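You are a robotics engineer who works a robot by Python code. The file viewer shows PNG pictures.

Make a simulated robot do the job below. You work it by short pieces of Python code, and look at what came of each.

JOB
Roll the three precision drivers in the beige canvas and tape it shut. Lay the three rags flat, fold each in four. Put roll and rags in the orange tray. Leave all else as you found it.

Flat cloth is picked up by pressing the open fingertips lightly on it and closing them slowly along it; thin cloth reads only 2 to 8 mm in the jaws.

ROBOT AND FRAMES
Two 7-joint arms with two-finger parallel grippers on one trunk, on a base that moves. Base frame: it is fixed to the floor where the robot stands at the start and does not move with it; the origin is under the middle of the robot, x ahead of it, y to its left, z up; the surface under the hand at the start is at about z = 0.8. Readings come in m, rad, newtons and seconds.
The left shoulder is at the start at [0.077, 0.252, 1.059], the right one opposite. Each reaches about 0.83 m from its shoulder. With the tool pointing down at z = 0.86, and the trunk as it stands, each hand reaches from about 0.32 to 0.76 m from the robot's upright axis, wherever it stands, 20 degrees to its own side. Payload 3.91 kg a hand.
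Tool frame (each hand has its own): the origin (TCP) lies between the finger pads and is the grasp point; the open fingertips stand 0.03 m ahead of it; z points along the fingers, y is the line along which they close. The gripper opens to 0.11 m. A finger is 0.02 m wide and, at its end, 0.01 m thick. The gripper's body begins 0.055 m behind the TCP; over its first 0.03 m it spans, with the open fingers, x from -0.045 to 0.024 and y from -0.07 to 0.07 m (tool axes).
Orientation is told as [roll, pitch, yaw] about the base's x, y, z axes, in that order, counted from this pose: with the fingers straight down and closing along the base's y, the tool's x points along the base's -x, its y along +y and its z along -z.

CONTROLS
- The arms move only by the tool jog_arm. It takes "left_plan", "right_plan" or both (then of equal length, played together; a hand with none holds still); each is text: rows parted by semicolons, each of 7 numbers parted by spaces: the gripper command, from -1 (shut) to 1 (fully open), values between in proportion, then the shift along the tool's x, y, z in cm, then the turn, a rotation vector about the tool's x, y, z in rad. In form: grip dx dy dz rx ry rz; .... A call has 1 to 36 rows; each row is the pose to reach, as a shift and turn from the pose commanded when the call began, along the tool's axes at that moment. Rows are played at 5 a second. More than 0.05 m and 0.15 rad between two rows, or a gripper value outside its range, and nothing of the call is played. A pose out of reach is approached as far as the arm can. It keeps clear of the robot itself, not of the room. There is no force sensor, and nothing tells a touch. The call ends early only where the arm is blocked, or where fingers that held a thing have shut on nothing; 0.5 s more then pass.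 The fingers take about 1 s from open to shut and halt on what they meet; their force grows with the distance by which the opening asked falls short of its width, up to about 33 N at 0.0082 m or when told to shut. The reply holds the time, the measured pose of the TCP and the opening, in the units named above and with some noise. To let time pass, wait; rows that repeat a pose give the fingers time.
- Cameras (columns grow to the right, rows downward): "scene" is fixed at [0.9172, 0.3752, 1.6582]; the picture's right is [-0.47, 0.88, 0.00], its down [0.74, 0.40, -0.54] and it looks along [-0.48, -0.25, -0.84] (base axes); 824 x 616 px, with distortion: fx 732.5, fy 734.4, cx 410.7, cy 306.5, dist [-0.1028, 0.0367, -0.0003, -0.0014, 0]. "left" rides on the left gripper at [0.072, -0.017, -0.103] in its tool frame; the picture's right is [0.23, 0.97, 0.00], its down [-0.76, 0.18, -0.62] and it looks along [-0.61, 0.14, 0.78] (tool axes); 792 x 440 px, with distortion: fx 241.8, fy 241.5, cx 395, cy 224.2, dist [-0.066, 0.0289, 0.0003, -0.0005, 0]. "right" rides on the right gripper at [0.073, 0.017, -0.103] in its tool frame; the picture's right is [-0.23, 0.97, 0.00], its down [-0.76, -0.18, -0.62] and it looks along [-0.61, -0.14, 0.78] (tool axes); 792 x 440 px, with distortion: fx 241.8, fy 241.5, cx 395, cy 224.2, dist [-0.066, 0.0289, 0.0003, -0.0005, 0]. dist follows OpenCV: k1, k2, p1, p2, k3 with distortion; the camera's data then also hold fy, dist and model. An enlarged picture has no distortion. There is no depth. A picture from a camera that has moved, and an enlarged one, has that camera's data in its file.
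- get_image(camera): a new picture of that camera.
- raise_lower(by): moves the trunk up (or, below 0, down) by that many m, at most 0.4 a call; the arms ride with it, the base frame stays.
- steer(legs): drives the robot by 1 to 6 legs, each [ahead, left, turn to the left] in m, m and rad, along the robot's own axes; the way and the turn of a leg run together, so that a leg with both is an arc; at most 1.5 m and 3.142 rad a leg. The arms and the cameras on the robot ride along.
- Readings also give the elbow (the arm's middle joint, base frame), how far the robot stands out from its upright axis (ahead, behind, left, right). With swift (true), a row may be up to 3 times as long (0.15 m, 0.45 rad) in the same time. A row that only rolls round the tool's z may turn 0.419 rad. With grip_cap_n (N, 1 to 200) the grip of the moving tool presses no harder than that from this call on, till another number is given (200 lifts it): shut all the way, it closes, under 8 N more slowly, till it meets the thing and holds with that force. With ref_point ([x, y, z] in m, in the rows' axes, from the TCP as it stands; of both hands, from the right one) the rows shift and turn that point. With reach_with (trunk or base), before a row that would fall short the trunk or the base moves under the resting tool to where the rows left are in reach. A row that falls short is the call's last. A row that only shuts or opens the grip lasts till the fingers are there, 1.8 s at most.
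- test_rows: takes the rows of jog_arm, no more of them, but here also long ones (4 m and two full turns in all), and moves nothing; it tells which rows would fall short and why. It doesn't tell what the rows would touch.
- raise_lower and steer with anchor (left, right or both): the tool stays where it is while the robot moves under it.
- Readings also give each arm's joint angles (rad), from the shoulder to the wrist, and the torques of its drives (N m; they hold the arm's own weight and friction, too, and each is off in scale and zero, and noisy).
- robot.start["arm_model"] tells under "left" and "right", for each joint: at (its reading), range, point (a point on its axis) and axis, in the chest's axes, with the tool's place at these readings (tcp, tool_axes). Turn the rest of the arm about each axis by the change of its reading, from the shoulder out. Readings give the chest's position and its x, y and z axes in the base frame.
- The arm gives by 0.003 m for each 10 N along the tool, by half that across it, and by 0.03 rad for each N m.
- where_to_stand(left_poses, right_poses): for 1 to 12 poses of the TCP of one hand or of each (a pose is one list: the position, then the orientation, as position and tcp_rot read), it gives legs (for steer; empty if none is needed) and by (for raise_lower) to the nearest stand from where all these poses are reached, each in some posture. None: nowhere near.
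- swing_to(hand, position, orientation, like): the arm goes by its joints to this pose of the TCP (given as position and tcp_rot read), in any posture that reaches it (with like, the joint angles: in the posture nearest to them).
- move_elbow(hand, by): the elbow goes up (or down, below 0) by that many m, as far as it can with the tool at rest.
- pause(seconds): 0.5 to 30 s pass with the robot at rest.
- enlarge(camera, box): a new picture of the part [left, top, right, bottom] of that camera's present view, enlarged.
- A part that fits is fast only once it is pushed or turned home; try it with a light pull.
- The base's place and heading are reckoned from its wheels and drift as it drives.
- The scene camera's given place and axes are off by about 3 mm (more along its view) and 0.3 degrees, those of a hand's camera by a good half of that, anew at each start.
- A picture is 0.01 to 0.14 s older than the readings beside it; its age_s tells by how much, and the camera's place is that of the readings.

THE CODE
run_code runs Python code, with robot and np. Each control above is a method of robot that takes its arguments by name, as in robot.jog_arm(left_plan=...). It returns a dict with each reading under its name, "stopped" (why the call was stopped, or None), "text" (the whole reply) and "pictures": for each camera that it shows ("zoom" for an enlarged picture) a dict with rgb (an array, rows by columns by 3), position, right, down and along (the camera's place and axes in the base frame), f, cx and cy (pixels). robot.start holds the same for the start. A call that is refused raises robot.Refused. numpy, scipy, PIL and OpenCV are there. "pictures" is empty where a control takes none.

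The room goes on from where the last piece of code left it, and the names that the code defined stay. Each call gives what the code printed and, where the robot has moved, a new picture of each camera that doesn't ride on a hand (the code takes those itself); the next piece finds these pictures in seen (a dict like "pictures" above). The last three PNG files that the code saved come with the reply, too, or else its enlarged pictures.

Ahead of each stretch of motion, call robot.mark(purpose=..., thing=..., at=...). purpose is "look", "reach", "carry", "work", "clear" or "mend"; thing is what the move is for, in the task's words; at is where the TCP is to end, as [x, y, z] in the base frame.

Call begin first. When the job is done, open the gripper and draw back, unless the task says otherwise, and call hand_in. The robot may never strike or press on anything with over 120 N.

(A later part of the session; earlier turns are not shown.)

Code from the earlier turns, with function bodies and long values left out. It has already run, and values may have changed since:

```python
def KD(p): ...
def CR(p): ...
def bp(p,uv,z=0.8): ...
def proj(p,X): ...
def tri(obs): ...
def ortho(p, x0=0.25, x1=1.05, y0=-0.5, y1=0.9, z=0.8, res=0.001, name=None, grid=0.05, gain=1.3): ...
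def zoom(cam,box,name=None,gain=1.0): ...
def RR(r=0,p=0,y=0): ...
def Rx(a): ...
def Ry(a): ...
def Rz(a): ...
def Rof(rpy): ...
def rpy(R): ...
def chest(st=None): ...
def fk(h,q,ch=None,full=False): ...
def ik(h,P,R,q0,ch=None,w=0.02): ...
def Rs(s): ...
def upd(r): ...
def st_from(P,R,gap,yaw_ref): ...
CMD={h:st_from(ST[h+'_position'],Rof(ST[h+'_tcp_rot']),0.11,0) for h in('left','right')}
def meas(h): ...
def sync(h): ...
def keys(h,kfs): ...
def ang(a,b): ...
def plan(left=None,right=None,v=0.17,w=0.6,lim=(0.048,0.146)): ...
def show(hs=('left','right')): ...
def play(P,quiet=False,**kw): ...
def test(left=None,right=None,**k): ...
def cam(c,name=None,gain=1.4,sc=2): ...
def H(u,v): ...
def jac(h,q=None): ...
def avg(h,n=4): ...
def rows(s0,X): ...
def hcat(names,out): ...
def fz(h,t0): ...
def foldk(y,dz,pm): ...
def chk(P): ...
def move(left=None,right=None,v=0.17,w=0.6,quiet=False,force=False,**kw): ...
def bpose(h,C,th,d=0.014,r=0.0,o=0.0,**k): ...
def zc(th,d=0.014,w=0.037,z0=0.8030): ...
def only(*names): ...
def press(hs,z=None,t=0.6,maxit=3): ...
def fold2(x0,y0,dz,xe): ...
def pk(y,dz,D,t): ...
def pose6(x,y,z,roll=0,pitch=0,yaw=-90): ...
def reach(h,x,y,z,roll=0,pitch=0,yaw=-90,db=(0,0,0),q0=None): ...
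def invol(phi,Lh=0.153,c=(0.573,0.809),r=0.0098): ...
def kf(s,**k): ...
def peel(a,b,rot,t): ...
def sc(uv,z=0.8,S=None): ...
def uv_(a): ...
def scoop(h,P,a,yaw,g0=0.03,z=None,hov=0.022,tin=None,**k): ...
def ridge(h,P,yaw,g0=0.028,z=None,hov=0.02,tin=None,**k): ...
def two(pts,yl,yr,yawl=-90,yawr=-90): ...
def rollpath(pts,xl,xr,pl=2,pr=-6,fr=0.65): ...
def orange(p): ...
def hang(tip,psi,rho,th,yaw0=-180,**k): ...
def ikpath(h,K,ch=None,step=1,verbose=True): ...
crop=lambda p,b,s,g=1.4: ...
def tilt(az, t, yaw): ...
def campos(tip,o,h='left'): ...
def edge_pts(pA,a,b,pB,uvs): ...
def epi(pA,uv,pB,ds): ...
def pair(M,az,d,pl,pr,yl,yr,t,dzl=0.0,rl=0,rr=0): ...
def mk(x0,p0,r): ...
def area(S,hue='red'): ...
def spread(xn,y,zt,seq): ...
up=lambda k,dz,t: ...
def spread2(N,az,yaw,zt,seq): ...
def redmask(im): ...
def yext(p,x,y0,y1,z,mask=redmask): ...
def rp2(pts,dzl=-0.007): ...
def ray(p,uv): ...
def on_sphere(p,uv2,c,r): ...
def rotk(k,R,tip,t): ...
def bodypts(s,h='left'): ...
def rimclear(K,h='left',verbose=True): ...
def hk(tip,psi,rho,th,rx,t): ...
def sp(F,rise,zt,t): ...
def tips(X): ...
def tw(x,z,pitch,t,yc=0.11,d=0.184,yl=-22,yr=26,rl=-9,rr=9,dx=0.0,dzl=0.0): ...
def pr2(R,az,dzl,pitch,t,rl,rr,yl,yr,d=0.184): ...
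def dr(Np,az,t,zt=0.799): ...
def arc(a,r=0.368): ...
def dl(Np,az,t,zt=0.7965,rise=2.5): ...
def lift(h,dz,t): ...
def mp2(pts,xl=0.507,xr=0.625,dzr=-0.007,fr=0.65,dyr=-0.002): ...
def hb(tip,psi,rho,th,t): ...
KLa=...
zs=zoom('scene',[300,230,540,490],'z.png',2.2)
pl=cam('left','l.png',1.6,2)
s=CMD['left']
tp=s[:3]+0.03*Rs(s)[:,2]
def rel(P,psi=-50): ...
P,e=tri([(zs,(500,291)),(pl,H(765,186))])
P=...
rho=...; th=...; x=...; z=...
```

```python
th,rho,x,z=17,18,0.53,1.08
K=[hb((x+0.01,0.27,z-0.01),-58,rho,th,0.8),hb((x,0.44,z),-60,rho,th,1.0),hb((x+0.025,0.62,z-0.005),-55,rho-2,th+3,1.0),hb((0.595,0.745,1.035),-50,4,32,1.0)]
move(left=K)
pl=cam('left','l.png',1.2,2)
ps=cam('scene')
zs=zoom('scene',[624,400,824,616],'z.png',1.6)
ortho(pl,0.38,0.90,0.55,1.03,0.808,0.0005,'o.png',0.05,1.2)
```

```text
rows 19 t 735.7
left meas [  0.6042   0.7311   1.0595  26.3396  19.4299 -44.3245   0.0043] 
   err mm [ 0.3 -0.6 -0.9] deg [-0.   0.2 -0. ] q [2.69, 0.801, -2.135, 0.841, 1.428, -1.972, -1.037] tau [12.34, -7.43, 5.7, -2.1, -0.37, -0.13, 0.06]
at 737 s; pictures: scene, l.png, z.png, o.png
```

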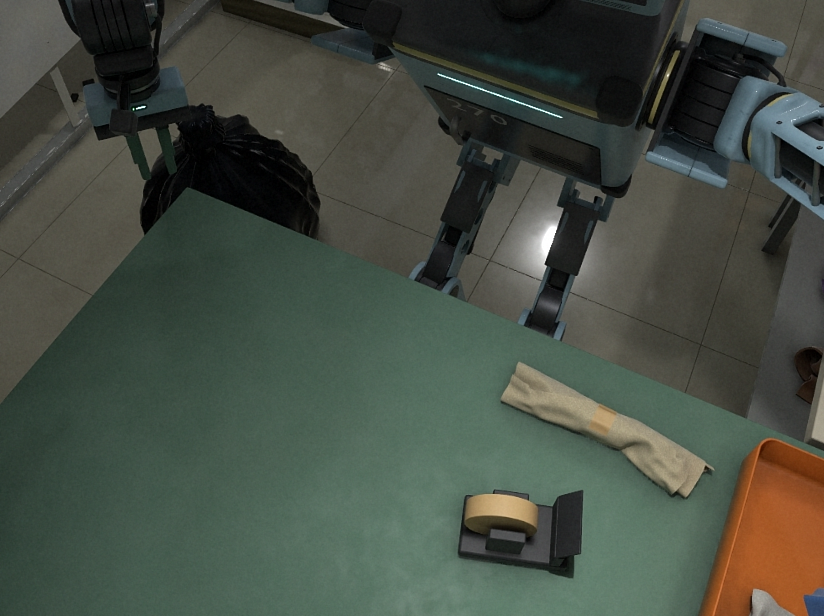

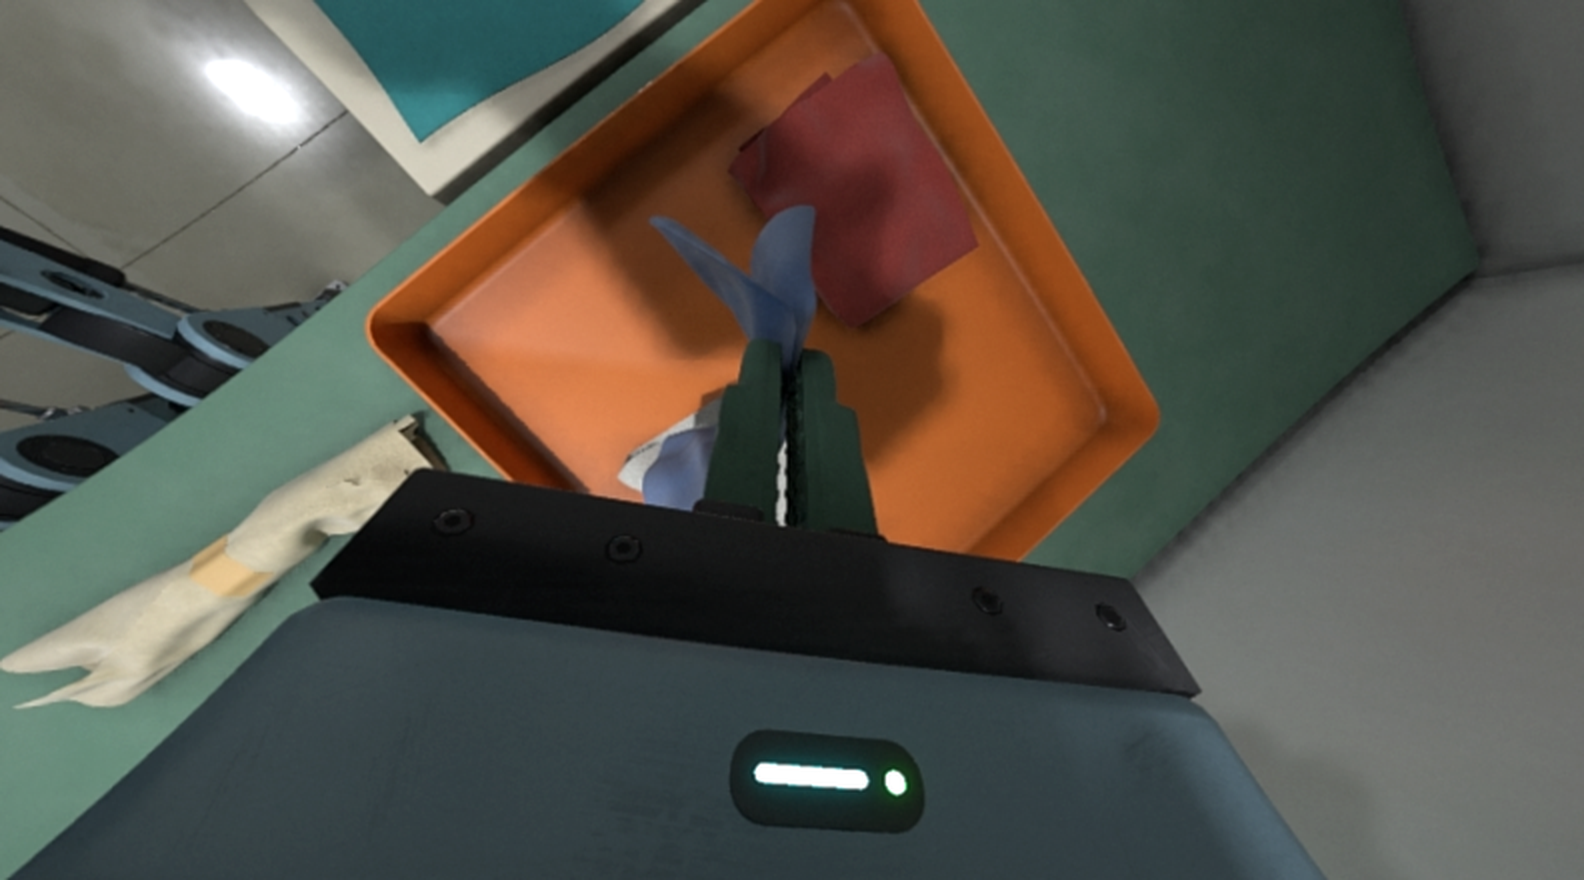

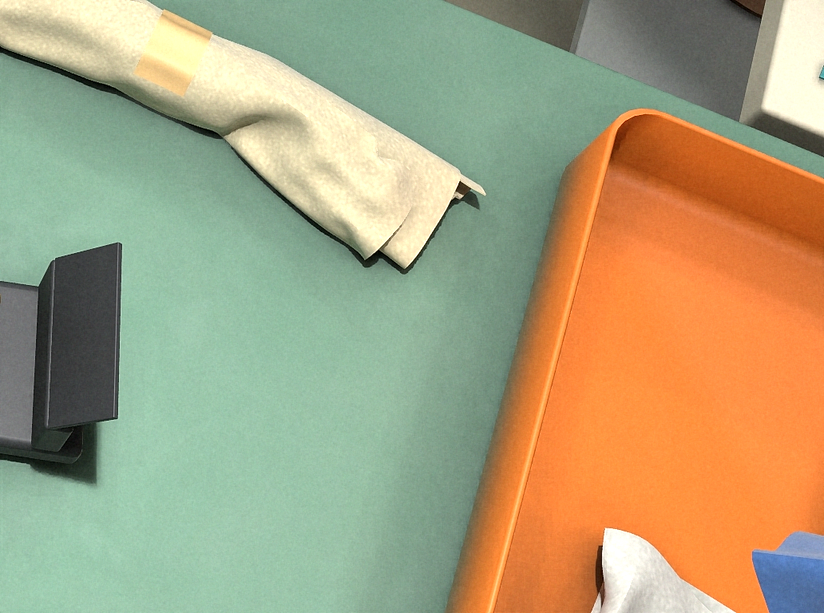

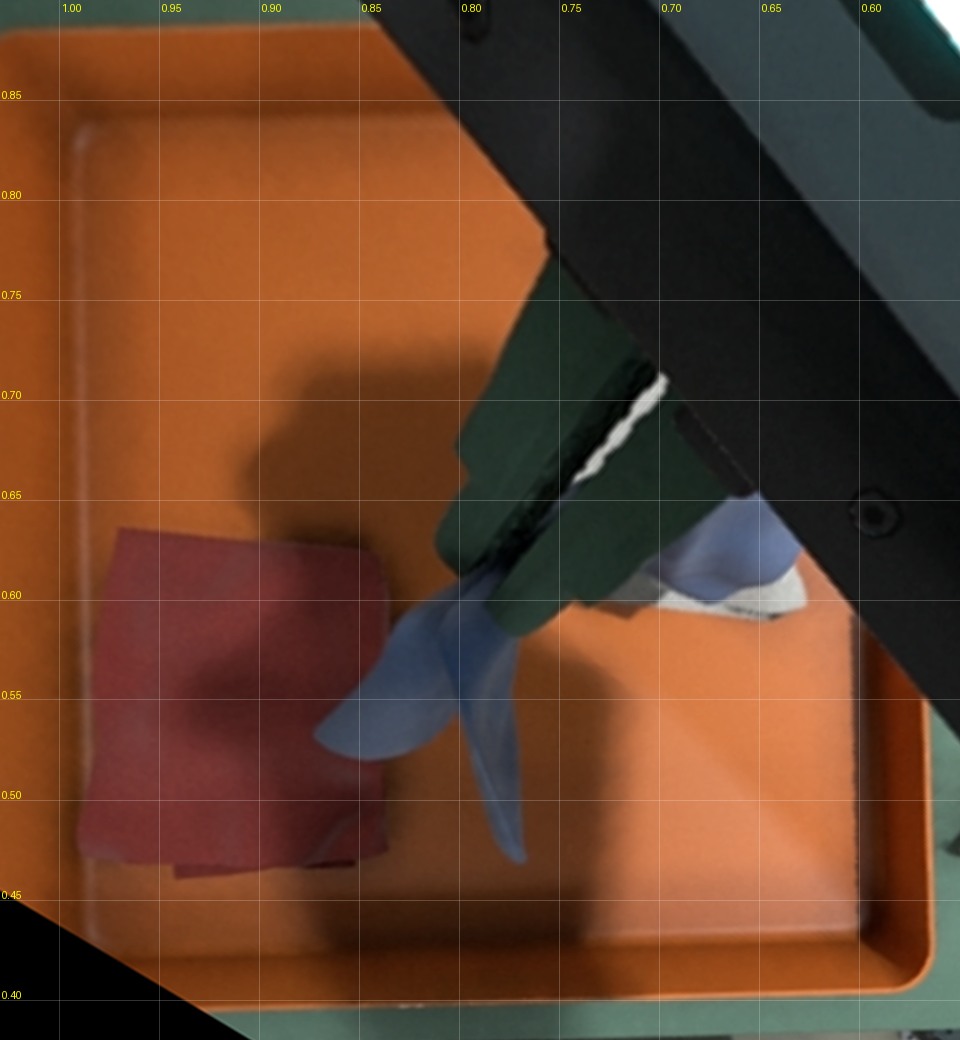

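```python
KT=[hb((0.618,0.80,1.012),-48,12,33,0.8),hb((0.592,0.787,0.982),-46,14,31,0.4),hb((0.55,0.762,0.942),-40,17,25,0.6),hb((0.513,0.727,0.892),-28,18,15,0.6),hb((0.484,0.682,0.843),-12,17,4,0.6),hb((0.467,0.645,0.818),0,14,-2,0.6)]
print(chk(plan(KT,None))[:200]);rimclear(KT);ikpath('left',KT,step=3)
```

```text
every row is in reach
rim clearance mm [215 223 219 213 205 191 173 158 145 130 113  93  74  58  46  39  31  16   9]
0 [  0.6    0.73   1.06  26.36  19.24 -44.31] [ 2.68  0.8  -2.13  0.85  1.43 -1.96 -1.03] 0.0 0.0
3 [  0.62   0.78   1.05  30.85  16.92 -41.02] [ 2.59  0.75 -2.16  0.62  1.37 -1.8  -1.11] 0.0 0.0
6 [  0.6    0.77   1.01  30.97  14.08 -38.18] [ 2.65  0.95 -2.16  1.01  1.34 -1.79 -0.82] 0.0 0.0
9 [  0.55   0.75   0.97  28.34  10.04 -33.66] [ 2.71  1.16 -2.14  1.39  1.32 -1.8  -0.52] 0.0 0.0
12 [  0.52   0.72   0.92  22.65   5.5  -24.51] [ 2.71  1.34 -2.13  1.67  1.34 -1.75 -0.18] 0.0 0.0
15 [  0.48   0.67   0.87  17.44   0.46 -11.33] [ 2.67  1.47 -2.15  1.91  1.33 -1.64  0.22] 0.0 0.0
18 [ 0.47  0.64  0.85 13.99 -2.06 -0.5 ] [ 2.64  1.53 -2.17  2.05  1.32 -1.57  0.52] 0.0 0.0
at 737 s; pictures: scene
```

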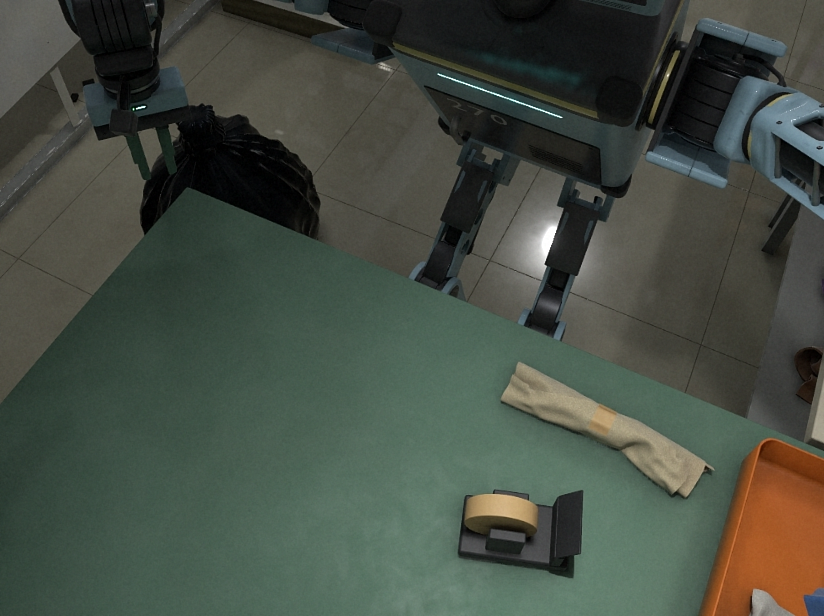

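```python
move(left=KT[:3])
pl=cam('left','l.png',1.3,2)
zs=zoom('scene',[664,440,824,616],'z.png',1.6)
zl=zoom('left',[250,40,550,280],'zl.png',1.6)
```

```text
rows 9 t 739.5
left meas [  0.5549   0.7473   0.9668  28.2554   9.876  -34.0386   0.0043] 
   err mm [ 0.3 -0.5 -1.2] deg [-0.1 -0.2 -0.4] q [2.677, 1.175, -2.075, 1.398, 1.293, -1.829, -0.532] tau [9.71, -9.34, 9.76, -1.5, -0.22, -0.11, 0.02]
at 740 s; pictures: scene, l.png, z.png, zl.png
```

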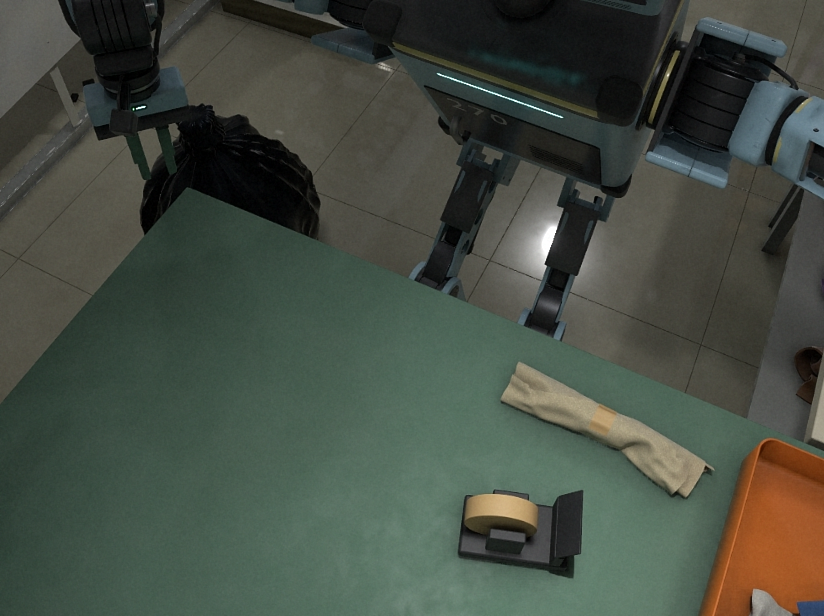

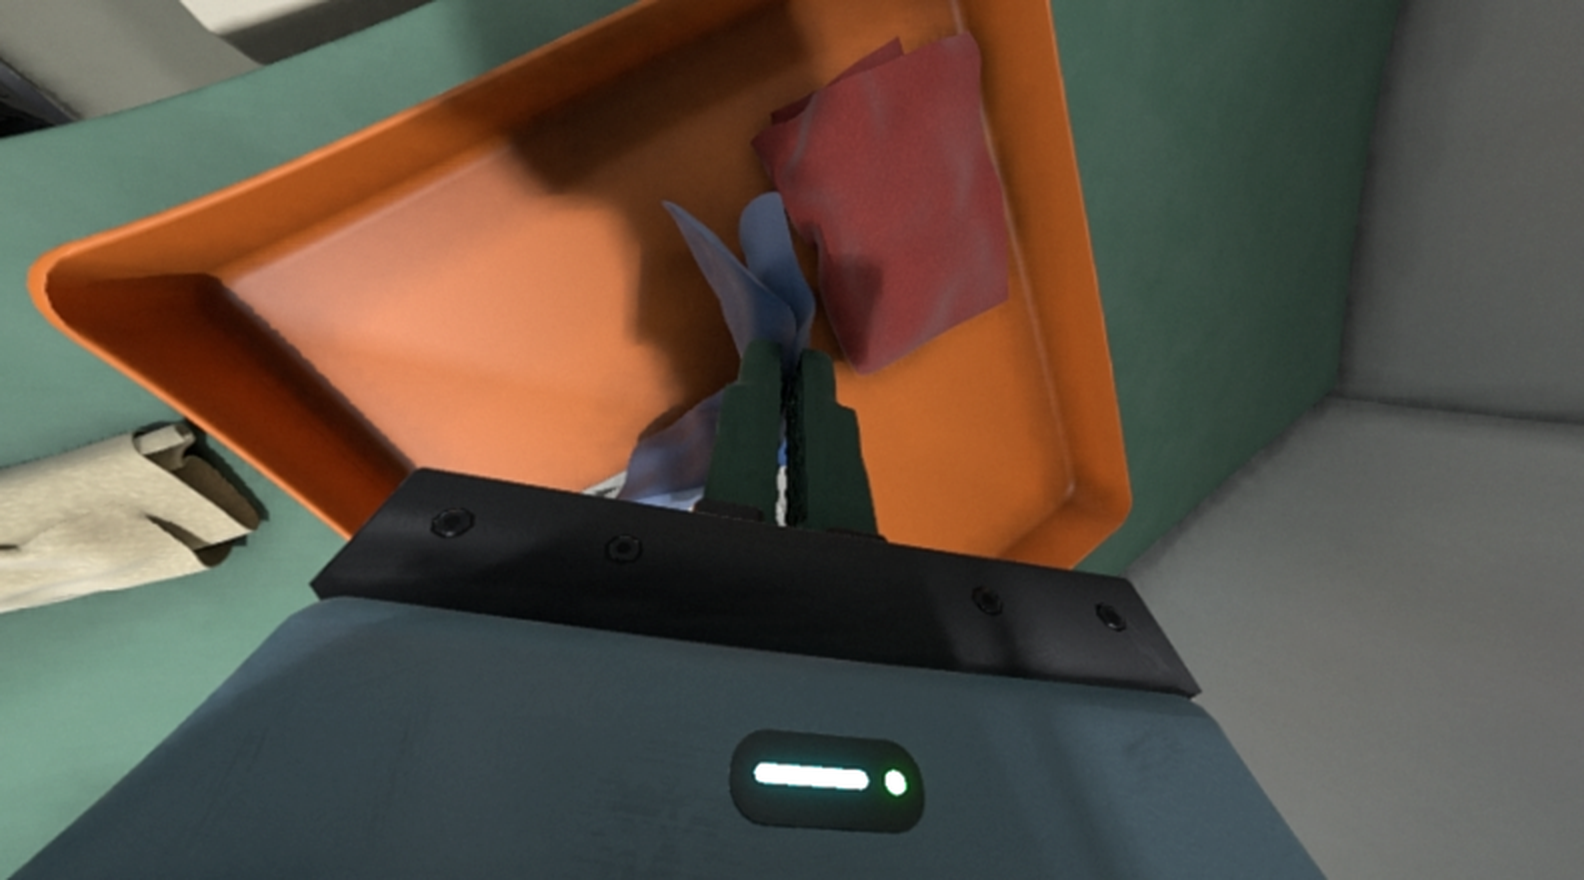

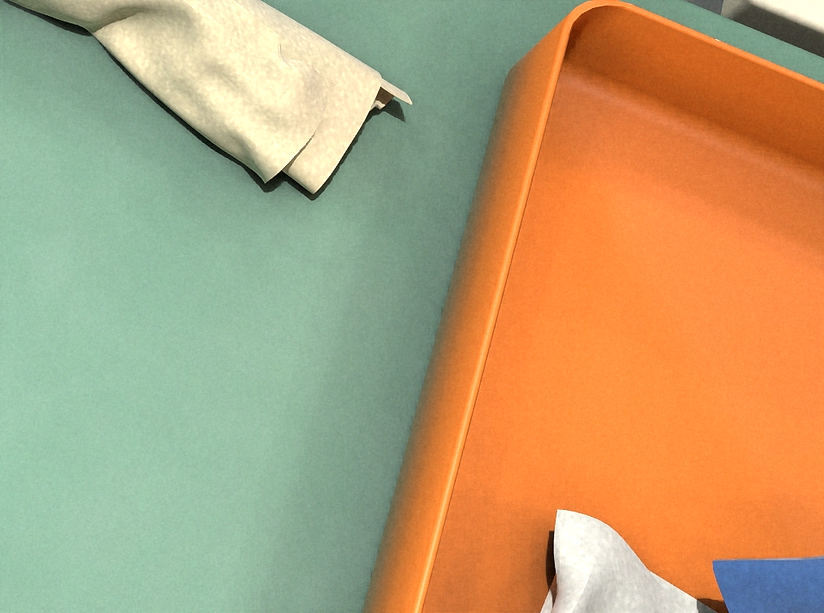

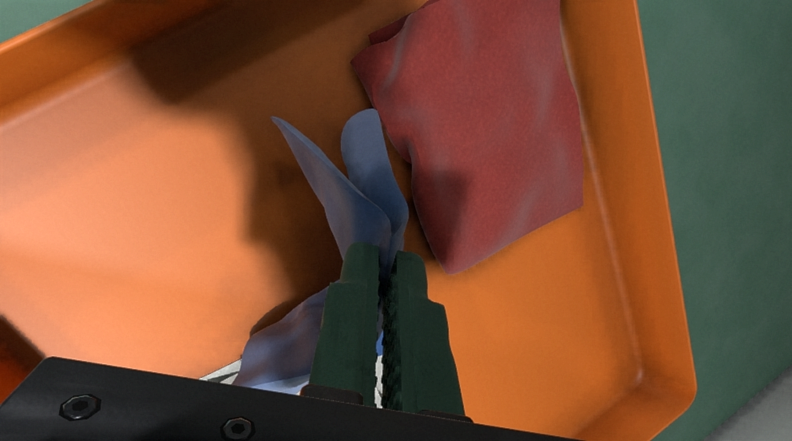

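```python
s=CMD['left'];tp=s[:3]+0.03*Rs(s)[:,2];print('tip',tp)
for z in (0.81,0.82,0.83):
    P=bp(pl,H(664,202),z);print('fold1 end bottom',P,P-tp,np.linalg.norm(P-tp))
    P=bp(pl,H(776,193),z);print('fold1 end top',P,P-tp,np.linalg.norm(P-tp))
for z in (0.83,0.85,0.87):
    P=bp(zs,(713,561),z);print('fold2 end',P,P-tp,np.linalg.norm(P-tp))
```

```text
tip [0.55  0.762 0.942]
fold1 end bottom [0.4835 0.7791 0.81  ] [-0.0665  0.0171 -0.132 ] 0.14879483693263484
fold1 end top [0.5043 0.8365 0.81  ] [-0.0457  0.0745 -0.132 ] 0.15829890281880268
fold1 end bottom [0.4843 0.777  0.82  ] [-0.0657  0.015  -0.122 ] 0.13938807974153533
fold1 end top [0.5043 0.8323 0.82  ] [-0.0457  0.0703 -0.122 ] 0.1480131226125172
fold1 end bottom [0.4851 0.7749 0.83  ] [-0.0649  0.0129 -0.112 ] 0.13010829462246262
fold1 end top [0.5043 0.8281 0.83  ] [-0.0457  0.0661 -0.112 ] 0.1378137587746142
fold2 end [0.5882 0.6839 0.83  ] [ 0.0382 -0.0781 -0.112 ] 0.1417968049642936
fold2 end [0.5961 0.6764 0.85  ] [ 0.0461 -0.0856 -0.092 ] 0.13385211591791454
fold2 end [0.6041 0.669  0.87  ] [ 0.0541 -0.093  -0.072 ] 0.1294752204958859
at 740 s; pictures: none, as the robot has not moved
```

```python
K=[hb((0.537,0.716,0.917),-32,20,20,0.6),hb((0.508,0.682,0.886),-20,21,13,0.6)]
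rimclear(K)
move(left=K)
pl=cam('left','l.png',1.3,2)
zs=zoom('scene',[664,440,824,616],'z.png',1.6)
zl=zoom('left',[250,40,550,280],'zl.png',1.6)
```

```text
rim clearance mm [130 121 109  99  89  74  65]
rows 6 t 741.7
left meas [  0.5108   0.6687   0.9128  23.8656   5.7866 -16.5636   0.0043] 
   err mm [ 0.  -1.1 -0.5] deg [-0.   0.  -0.2] q [2.648, 1.318, -2.066, 1.808, 1.349, -1.805, 0.112] tau [7.49, -8.98, 9.58, -1.28, -0.13, -0.19, 0.04]
at 742 s; pictures: scene, l.png, z.png, zl.png
```

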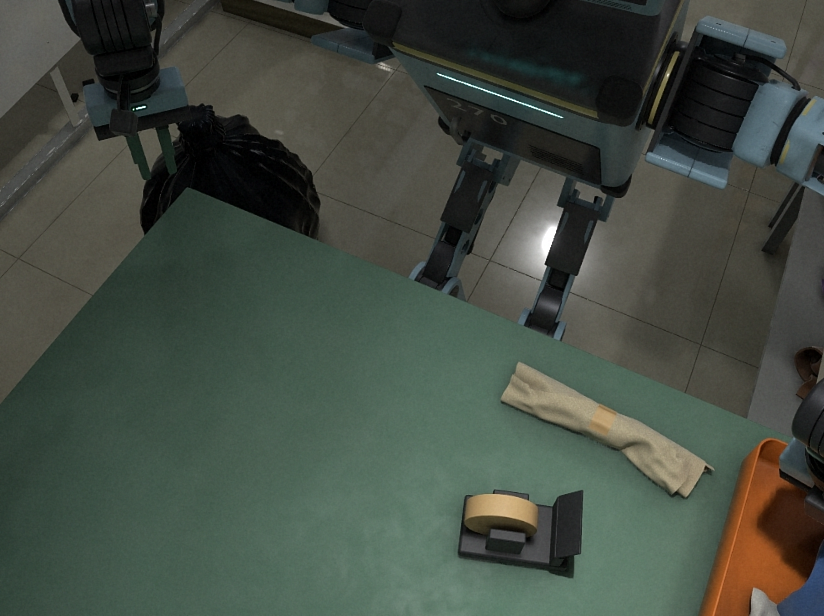

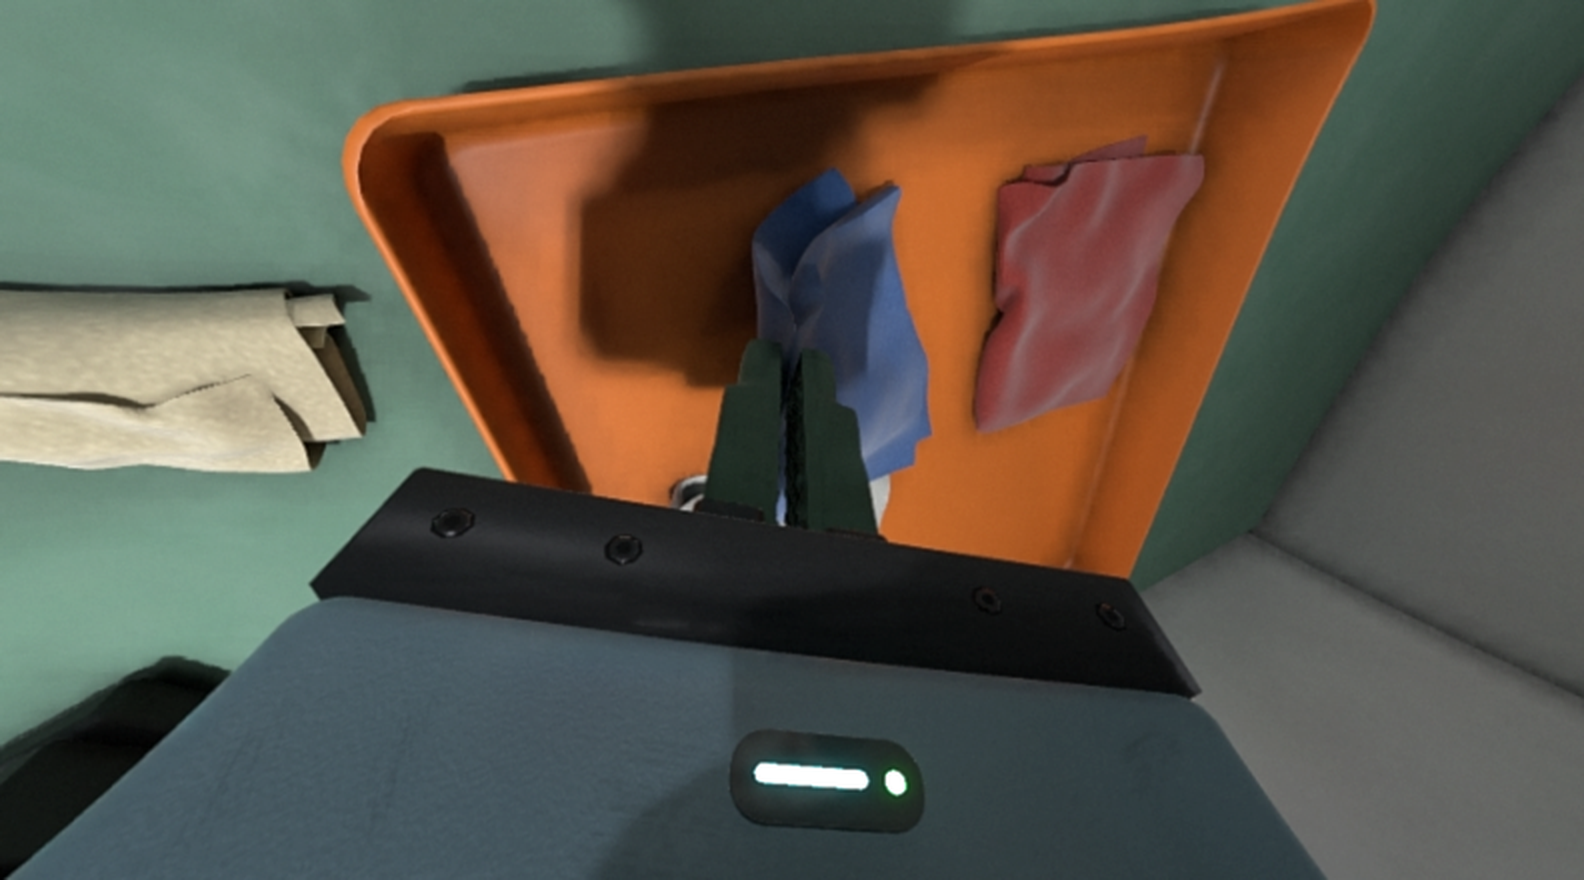

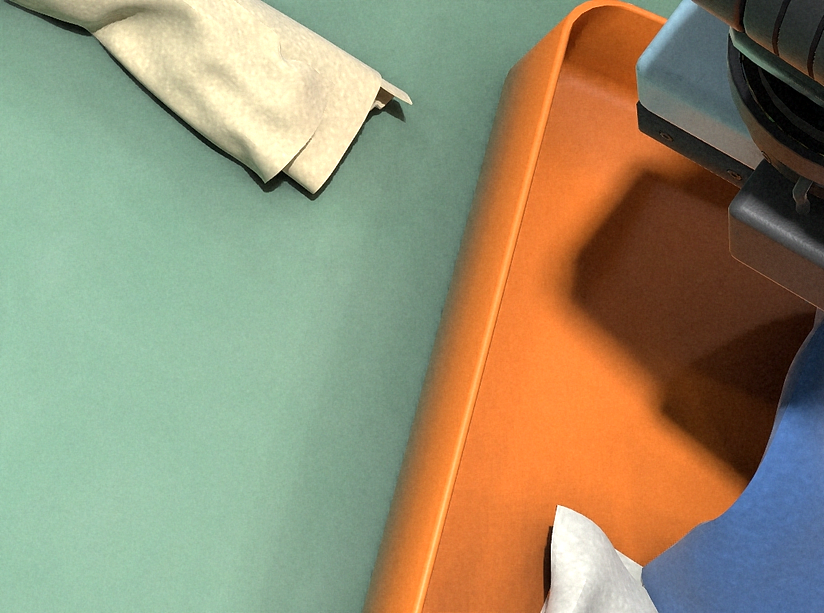

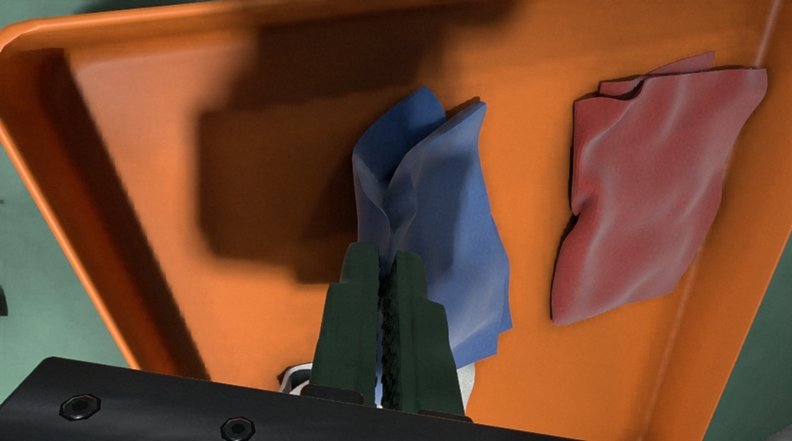

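```python
K=[hb((0.482,0.658,0.85),-9,17,5,0.6),hb((0.466,0.643,0.818),0,13,-2,0.6)]
rimclear(K)
```

```text
rim clearance mm [65 55 41 28 18 11  8]
at 742 s; pictures: none, as the robot has not moved
```

```python
move(left=K)
pl=cam('left','l.png',1.3,2)
zs=zoom('scene',[664,440,824,616],'z.png',1.6)
zl=zoom('left',[300,40,640,290],'zl.png',1.6)
```

```text
rows 6 t 743.4
left meas [ 0.4649  0.6354  0.8466 12.8769 -1.881  -0.47    0.0043] 
   err mm [-0.1 -0.9 -0.6] deg [-0.1  0.2 -0. ] q [2.552, 1.539, -2.053, 2.053, 1.335, -1.581, 0.511] tau [5.4, -7.59, 9.5, -0.72, -0.02, -0.07, 0.03]
at 743 s; pictures: scene, l.png, z.png, zl.png
```

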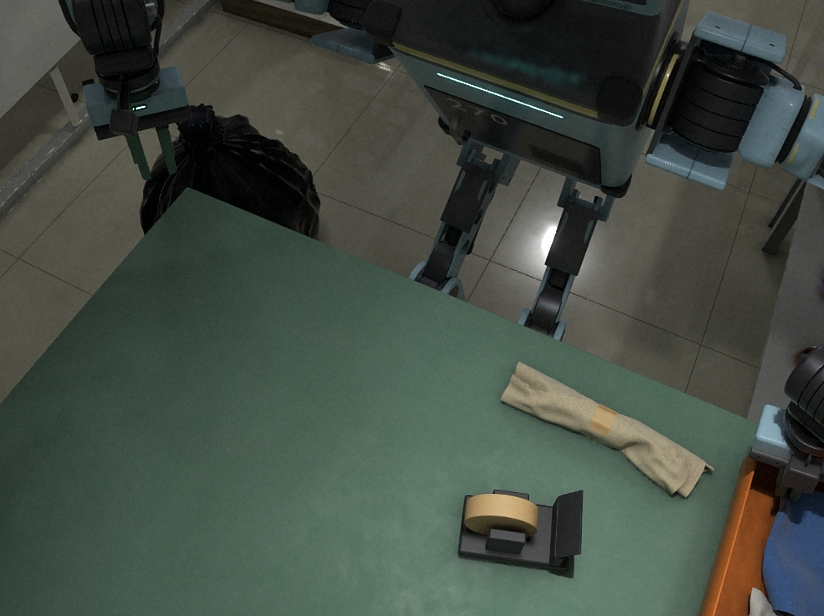

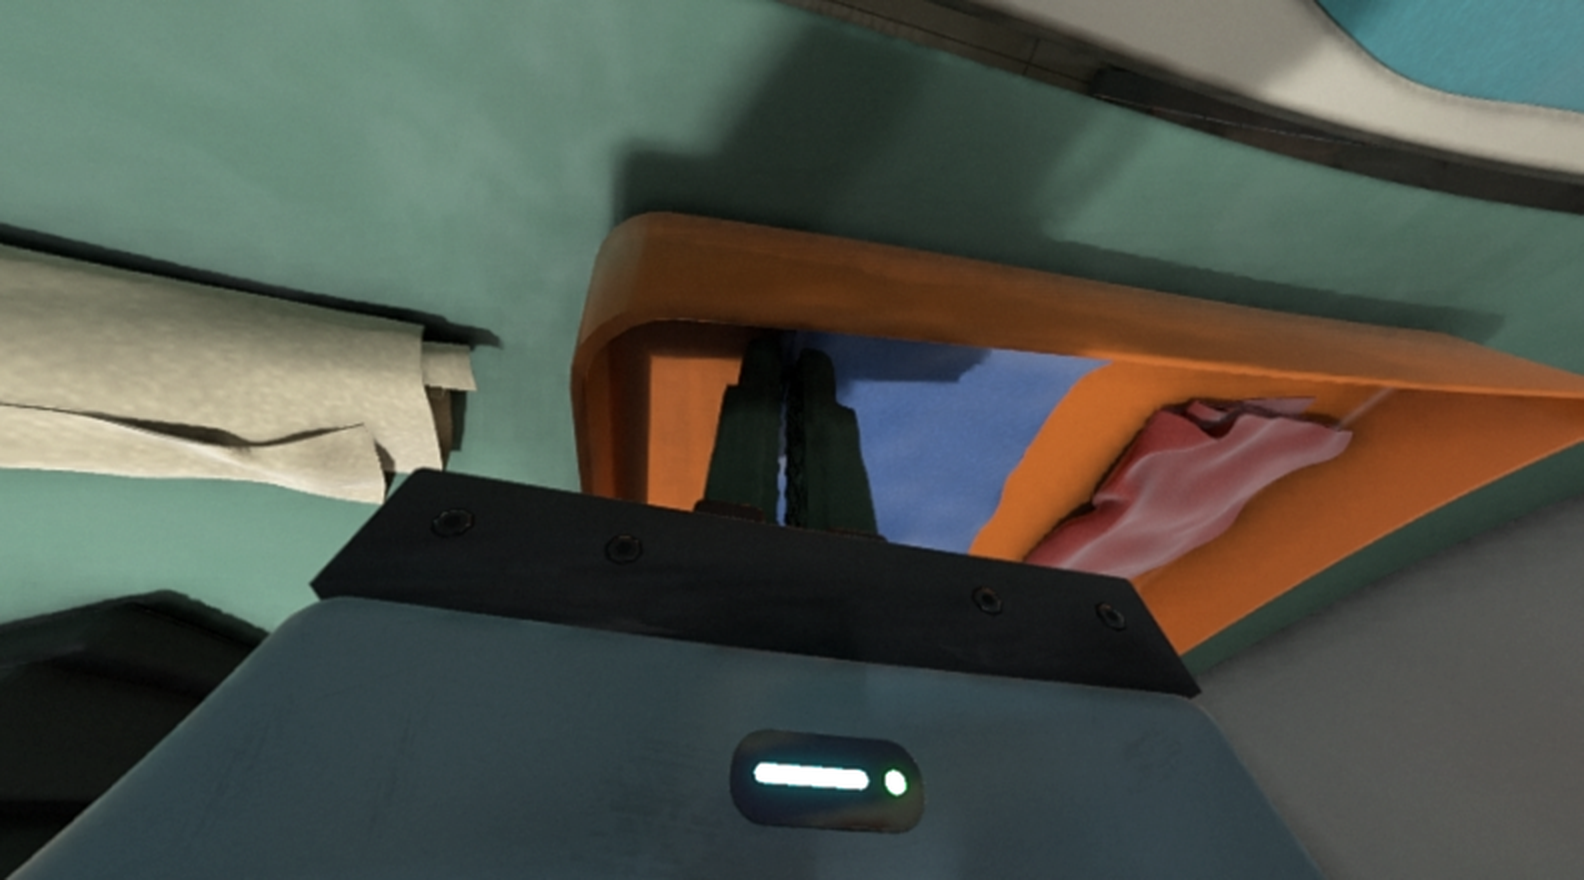

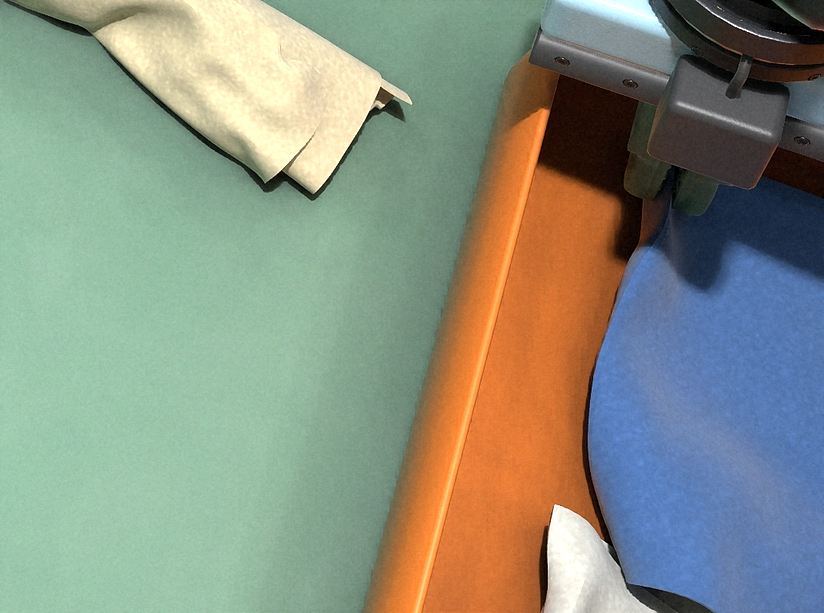

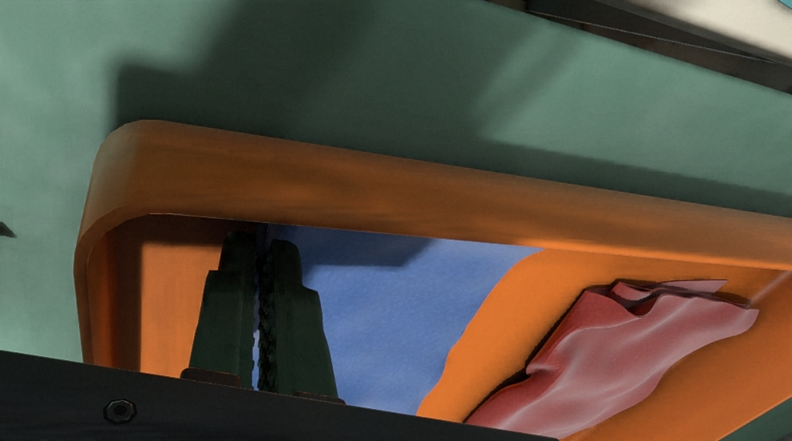

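```python
K=[dict(tip=[0.466,0.642,0.818],roll=6,pitch=-2,yaw=0,g=0.02,t=0.6),dict(tip=[0.467,0.632,0.821],roll=0,t=0.4),dict(tip=[0.469,0.633,0.87],roll=-2,t=0.4),dict(tip=[0.52,0.61,0.97],roll=0,pitch=-5,yaw=-50,g=0.05,t=1.4)]
rimclear(K);print(chk(plan(K,None)))
```

```text
rim clearance mm [  8   9   8   7   4   1   9  18  33  48  63  77  89  99 106 111 112]
every row is in reach
at 743 s; pictures: scene
```

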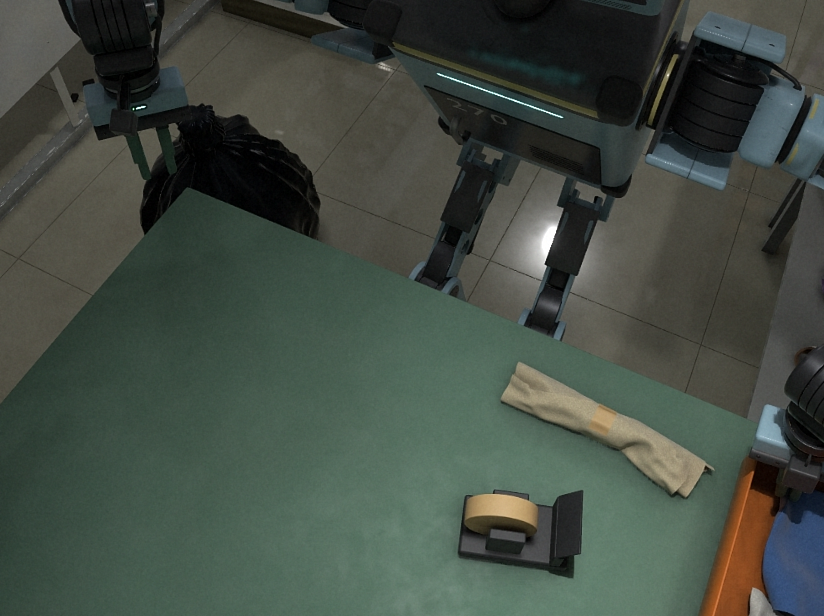

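```python
K=[dict(tip=[0.466,0.642,0.818],roll=4,pitch=-2,yaw=0,g=0.019,t=0.6),dict(tip=[0.467,0.634,0.821],roll=-5,t=0.4),dict(tip=[0.469,0.636,0.87],roll=-4,t=0.4),dict(tip=[0.53,0.61,0.975],roll=0,pitch=-6,yaw=-62,g=0.05,t=1.6)]
rimclear(K)
robot.mark(purpose='clear',thing='blue rag',at=[0.527,0.61,1.005])
move(left=K)
pl=cam('left','l.png',1.2,2)
zs=zoom('scene',[664,440,824,616],'z.png',1.6)
ortho(pl,0.38,0.90,0.55,1.03,0.808,0.0005,'o.png',0.05,1.2)
```

```text
rim clearance mm [  8  10  10   9   8   6  13  21  34  47  59  71  83  92 101 107 112 115 116]
rows 18 t 747.3
left meas [  0.5268   0.6098   1.0036  -0.3401  -5.9527 -61.9531   0.0499] 
   err mm [-0.1 -0.2 -1.2] deg [-0.3  0.   0. ] q [2.606, 1.351, -1.686, 1.756, 1.696, -1.784, -0.67] tau [7.13, -7.89, 9.78, -1.23, 0.05, 0.06, 0.06]
at 747 s; pictures: scene, l.png, z.png, o.png
```

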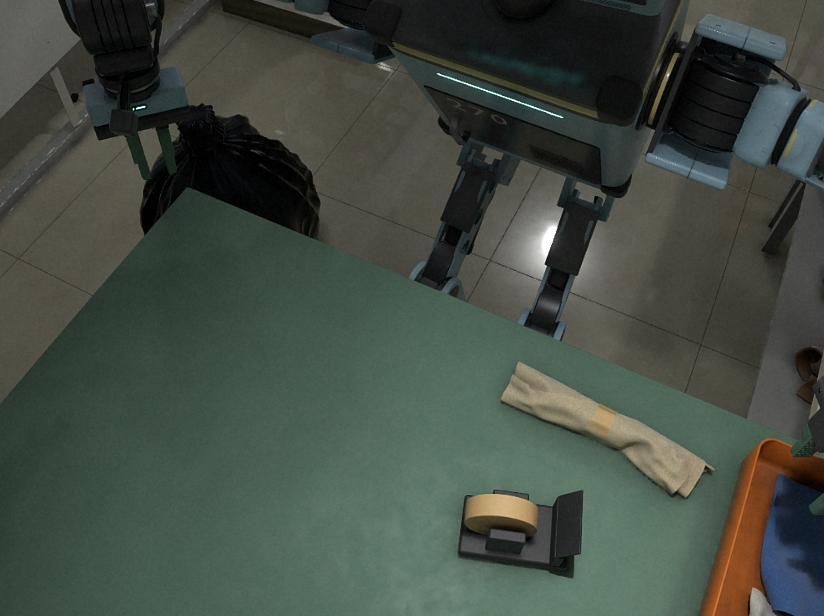

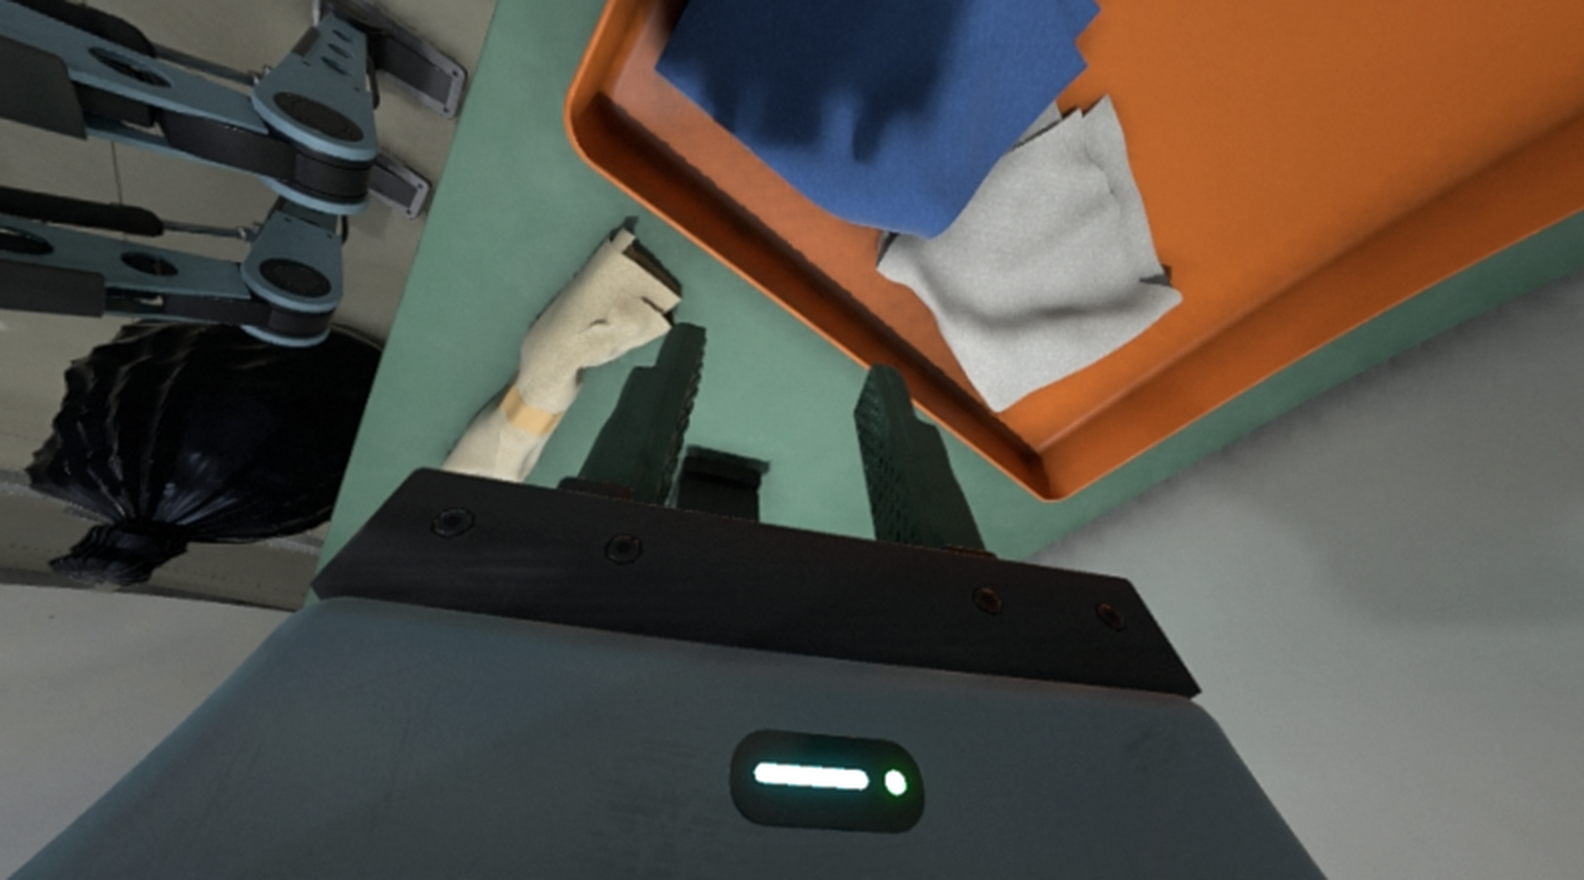

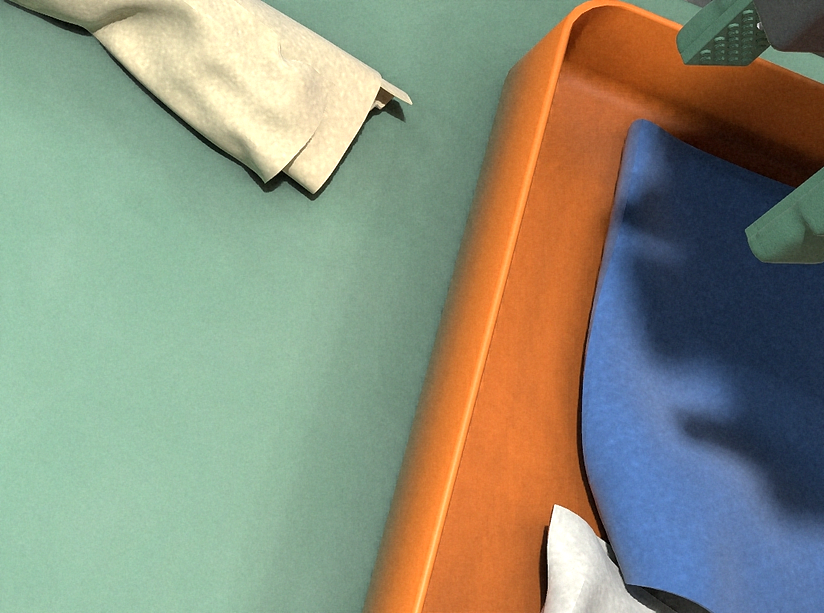

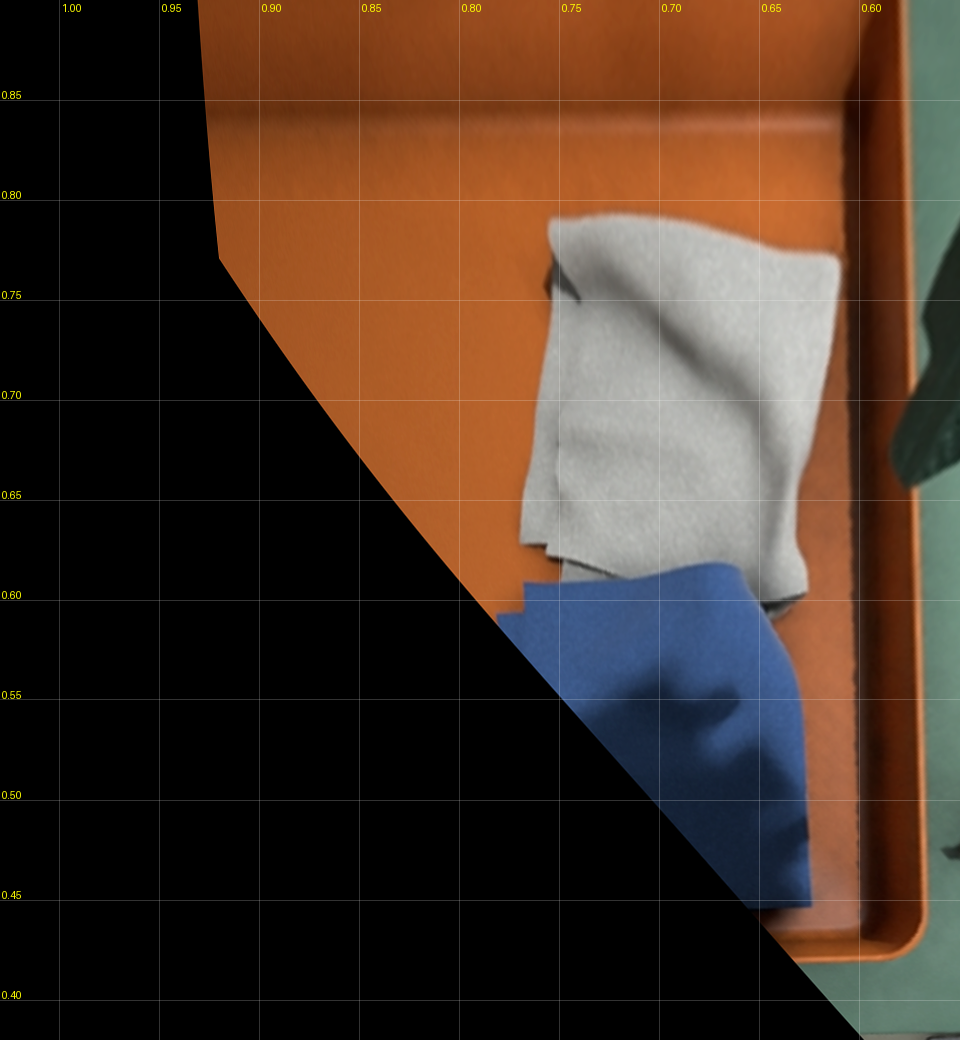

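```python
zl=zoom('left',[400,30,580,160],'zl.png',1.3)
zs=zoom('scene',[724,536,824,616],'z.png',1.6)
```

```text
at 747 s; pictures: zl.png, z.png
```

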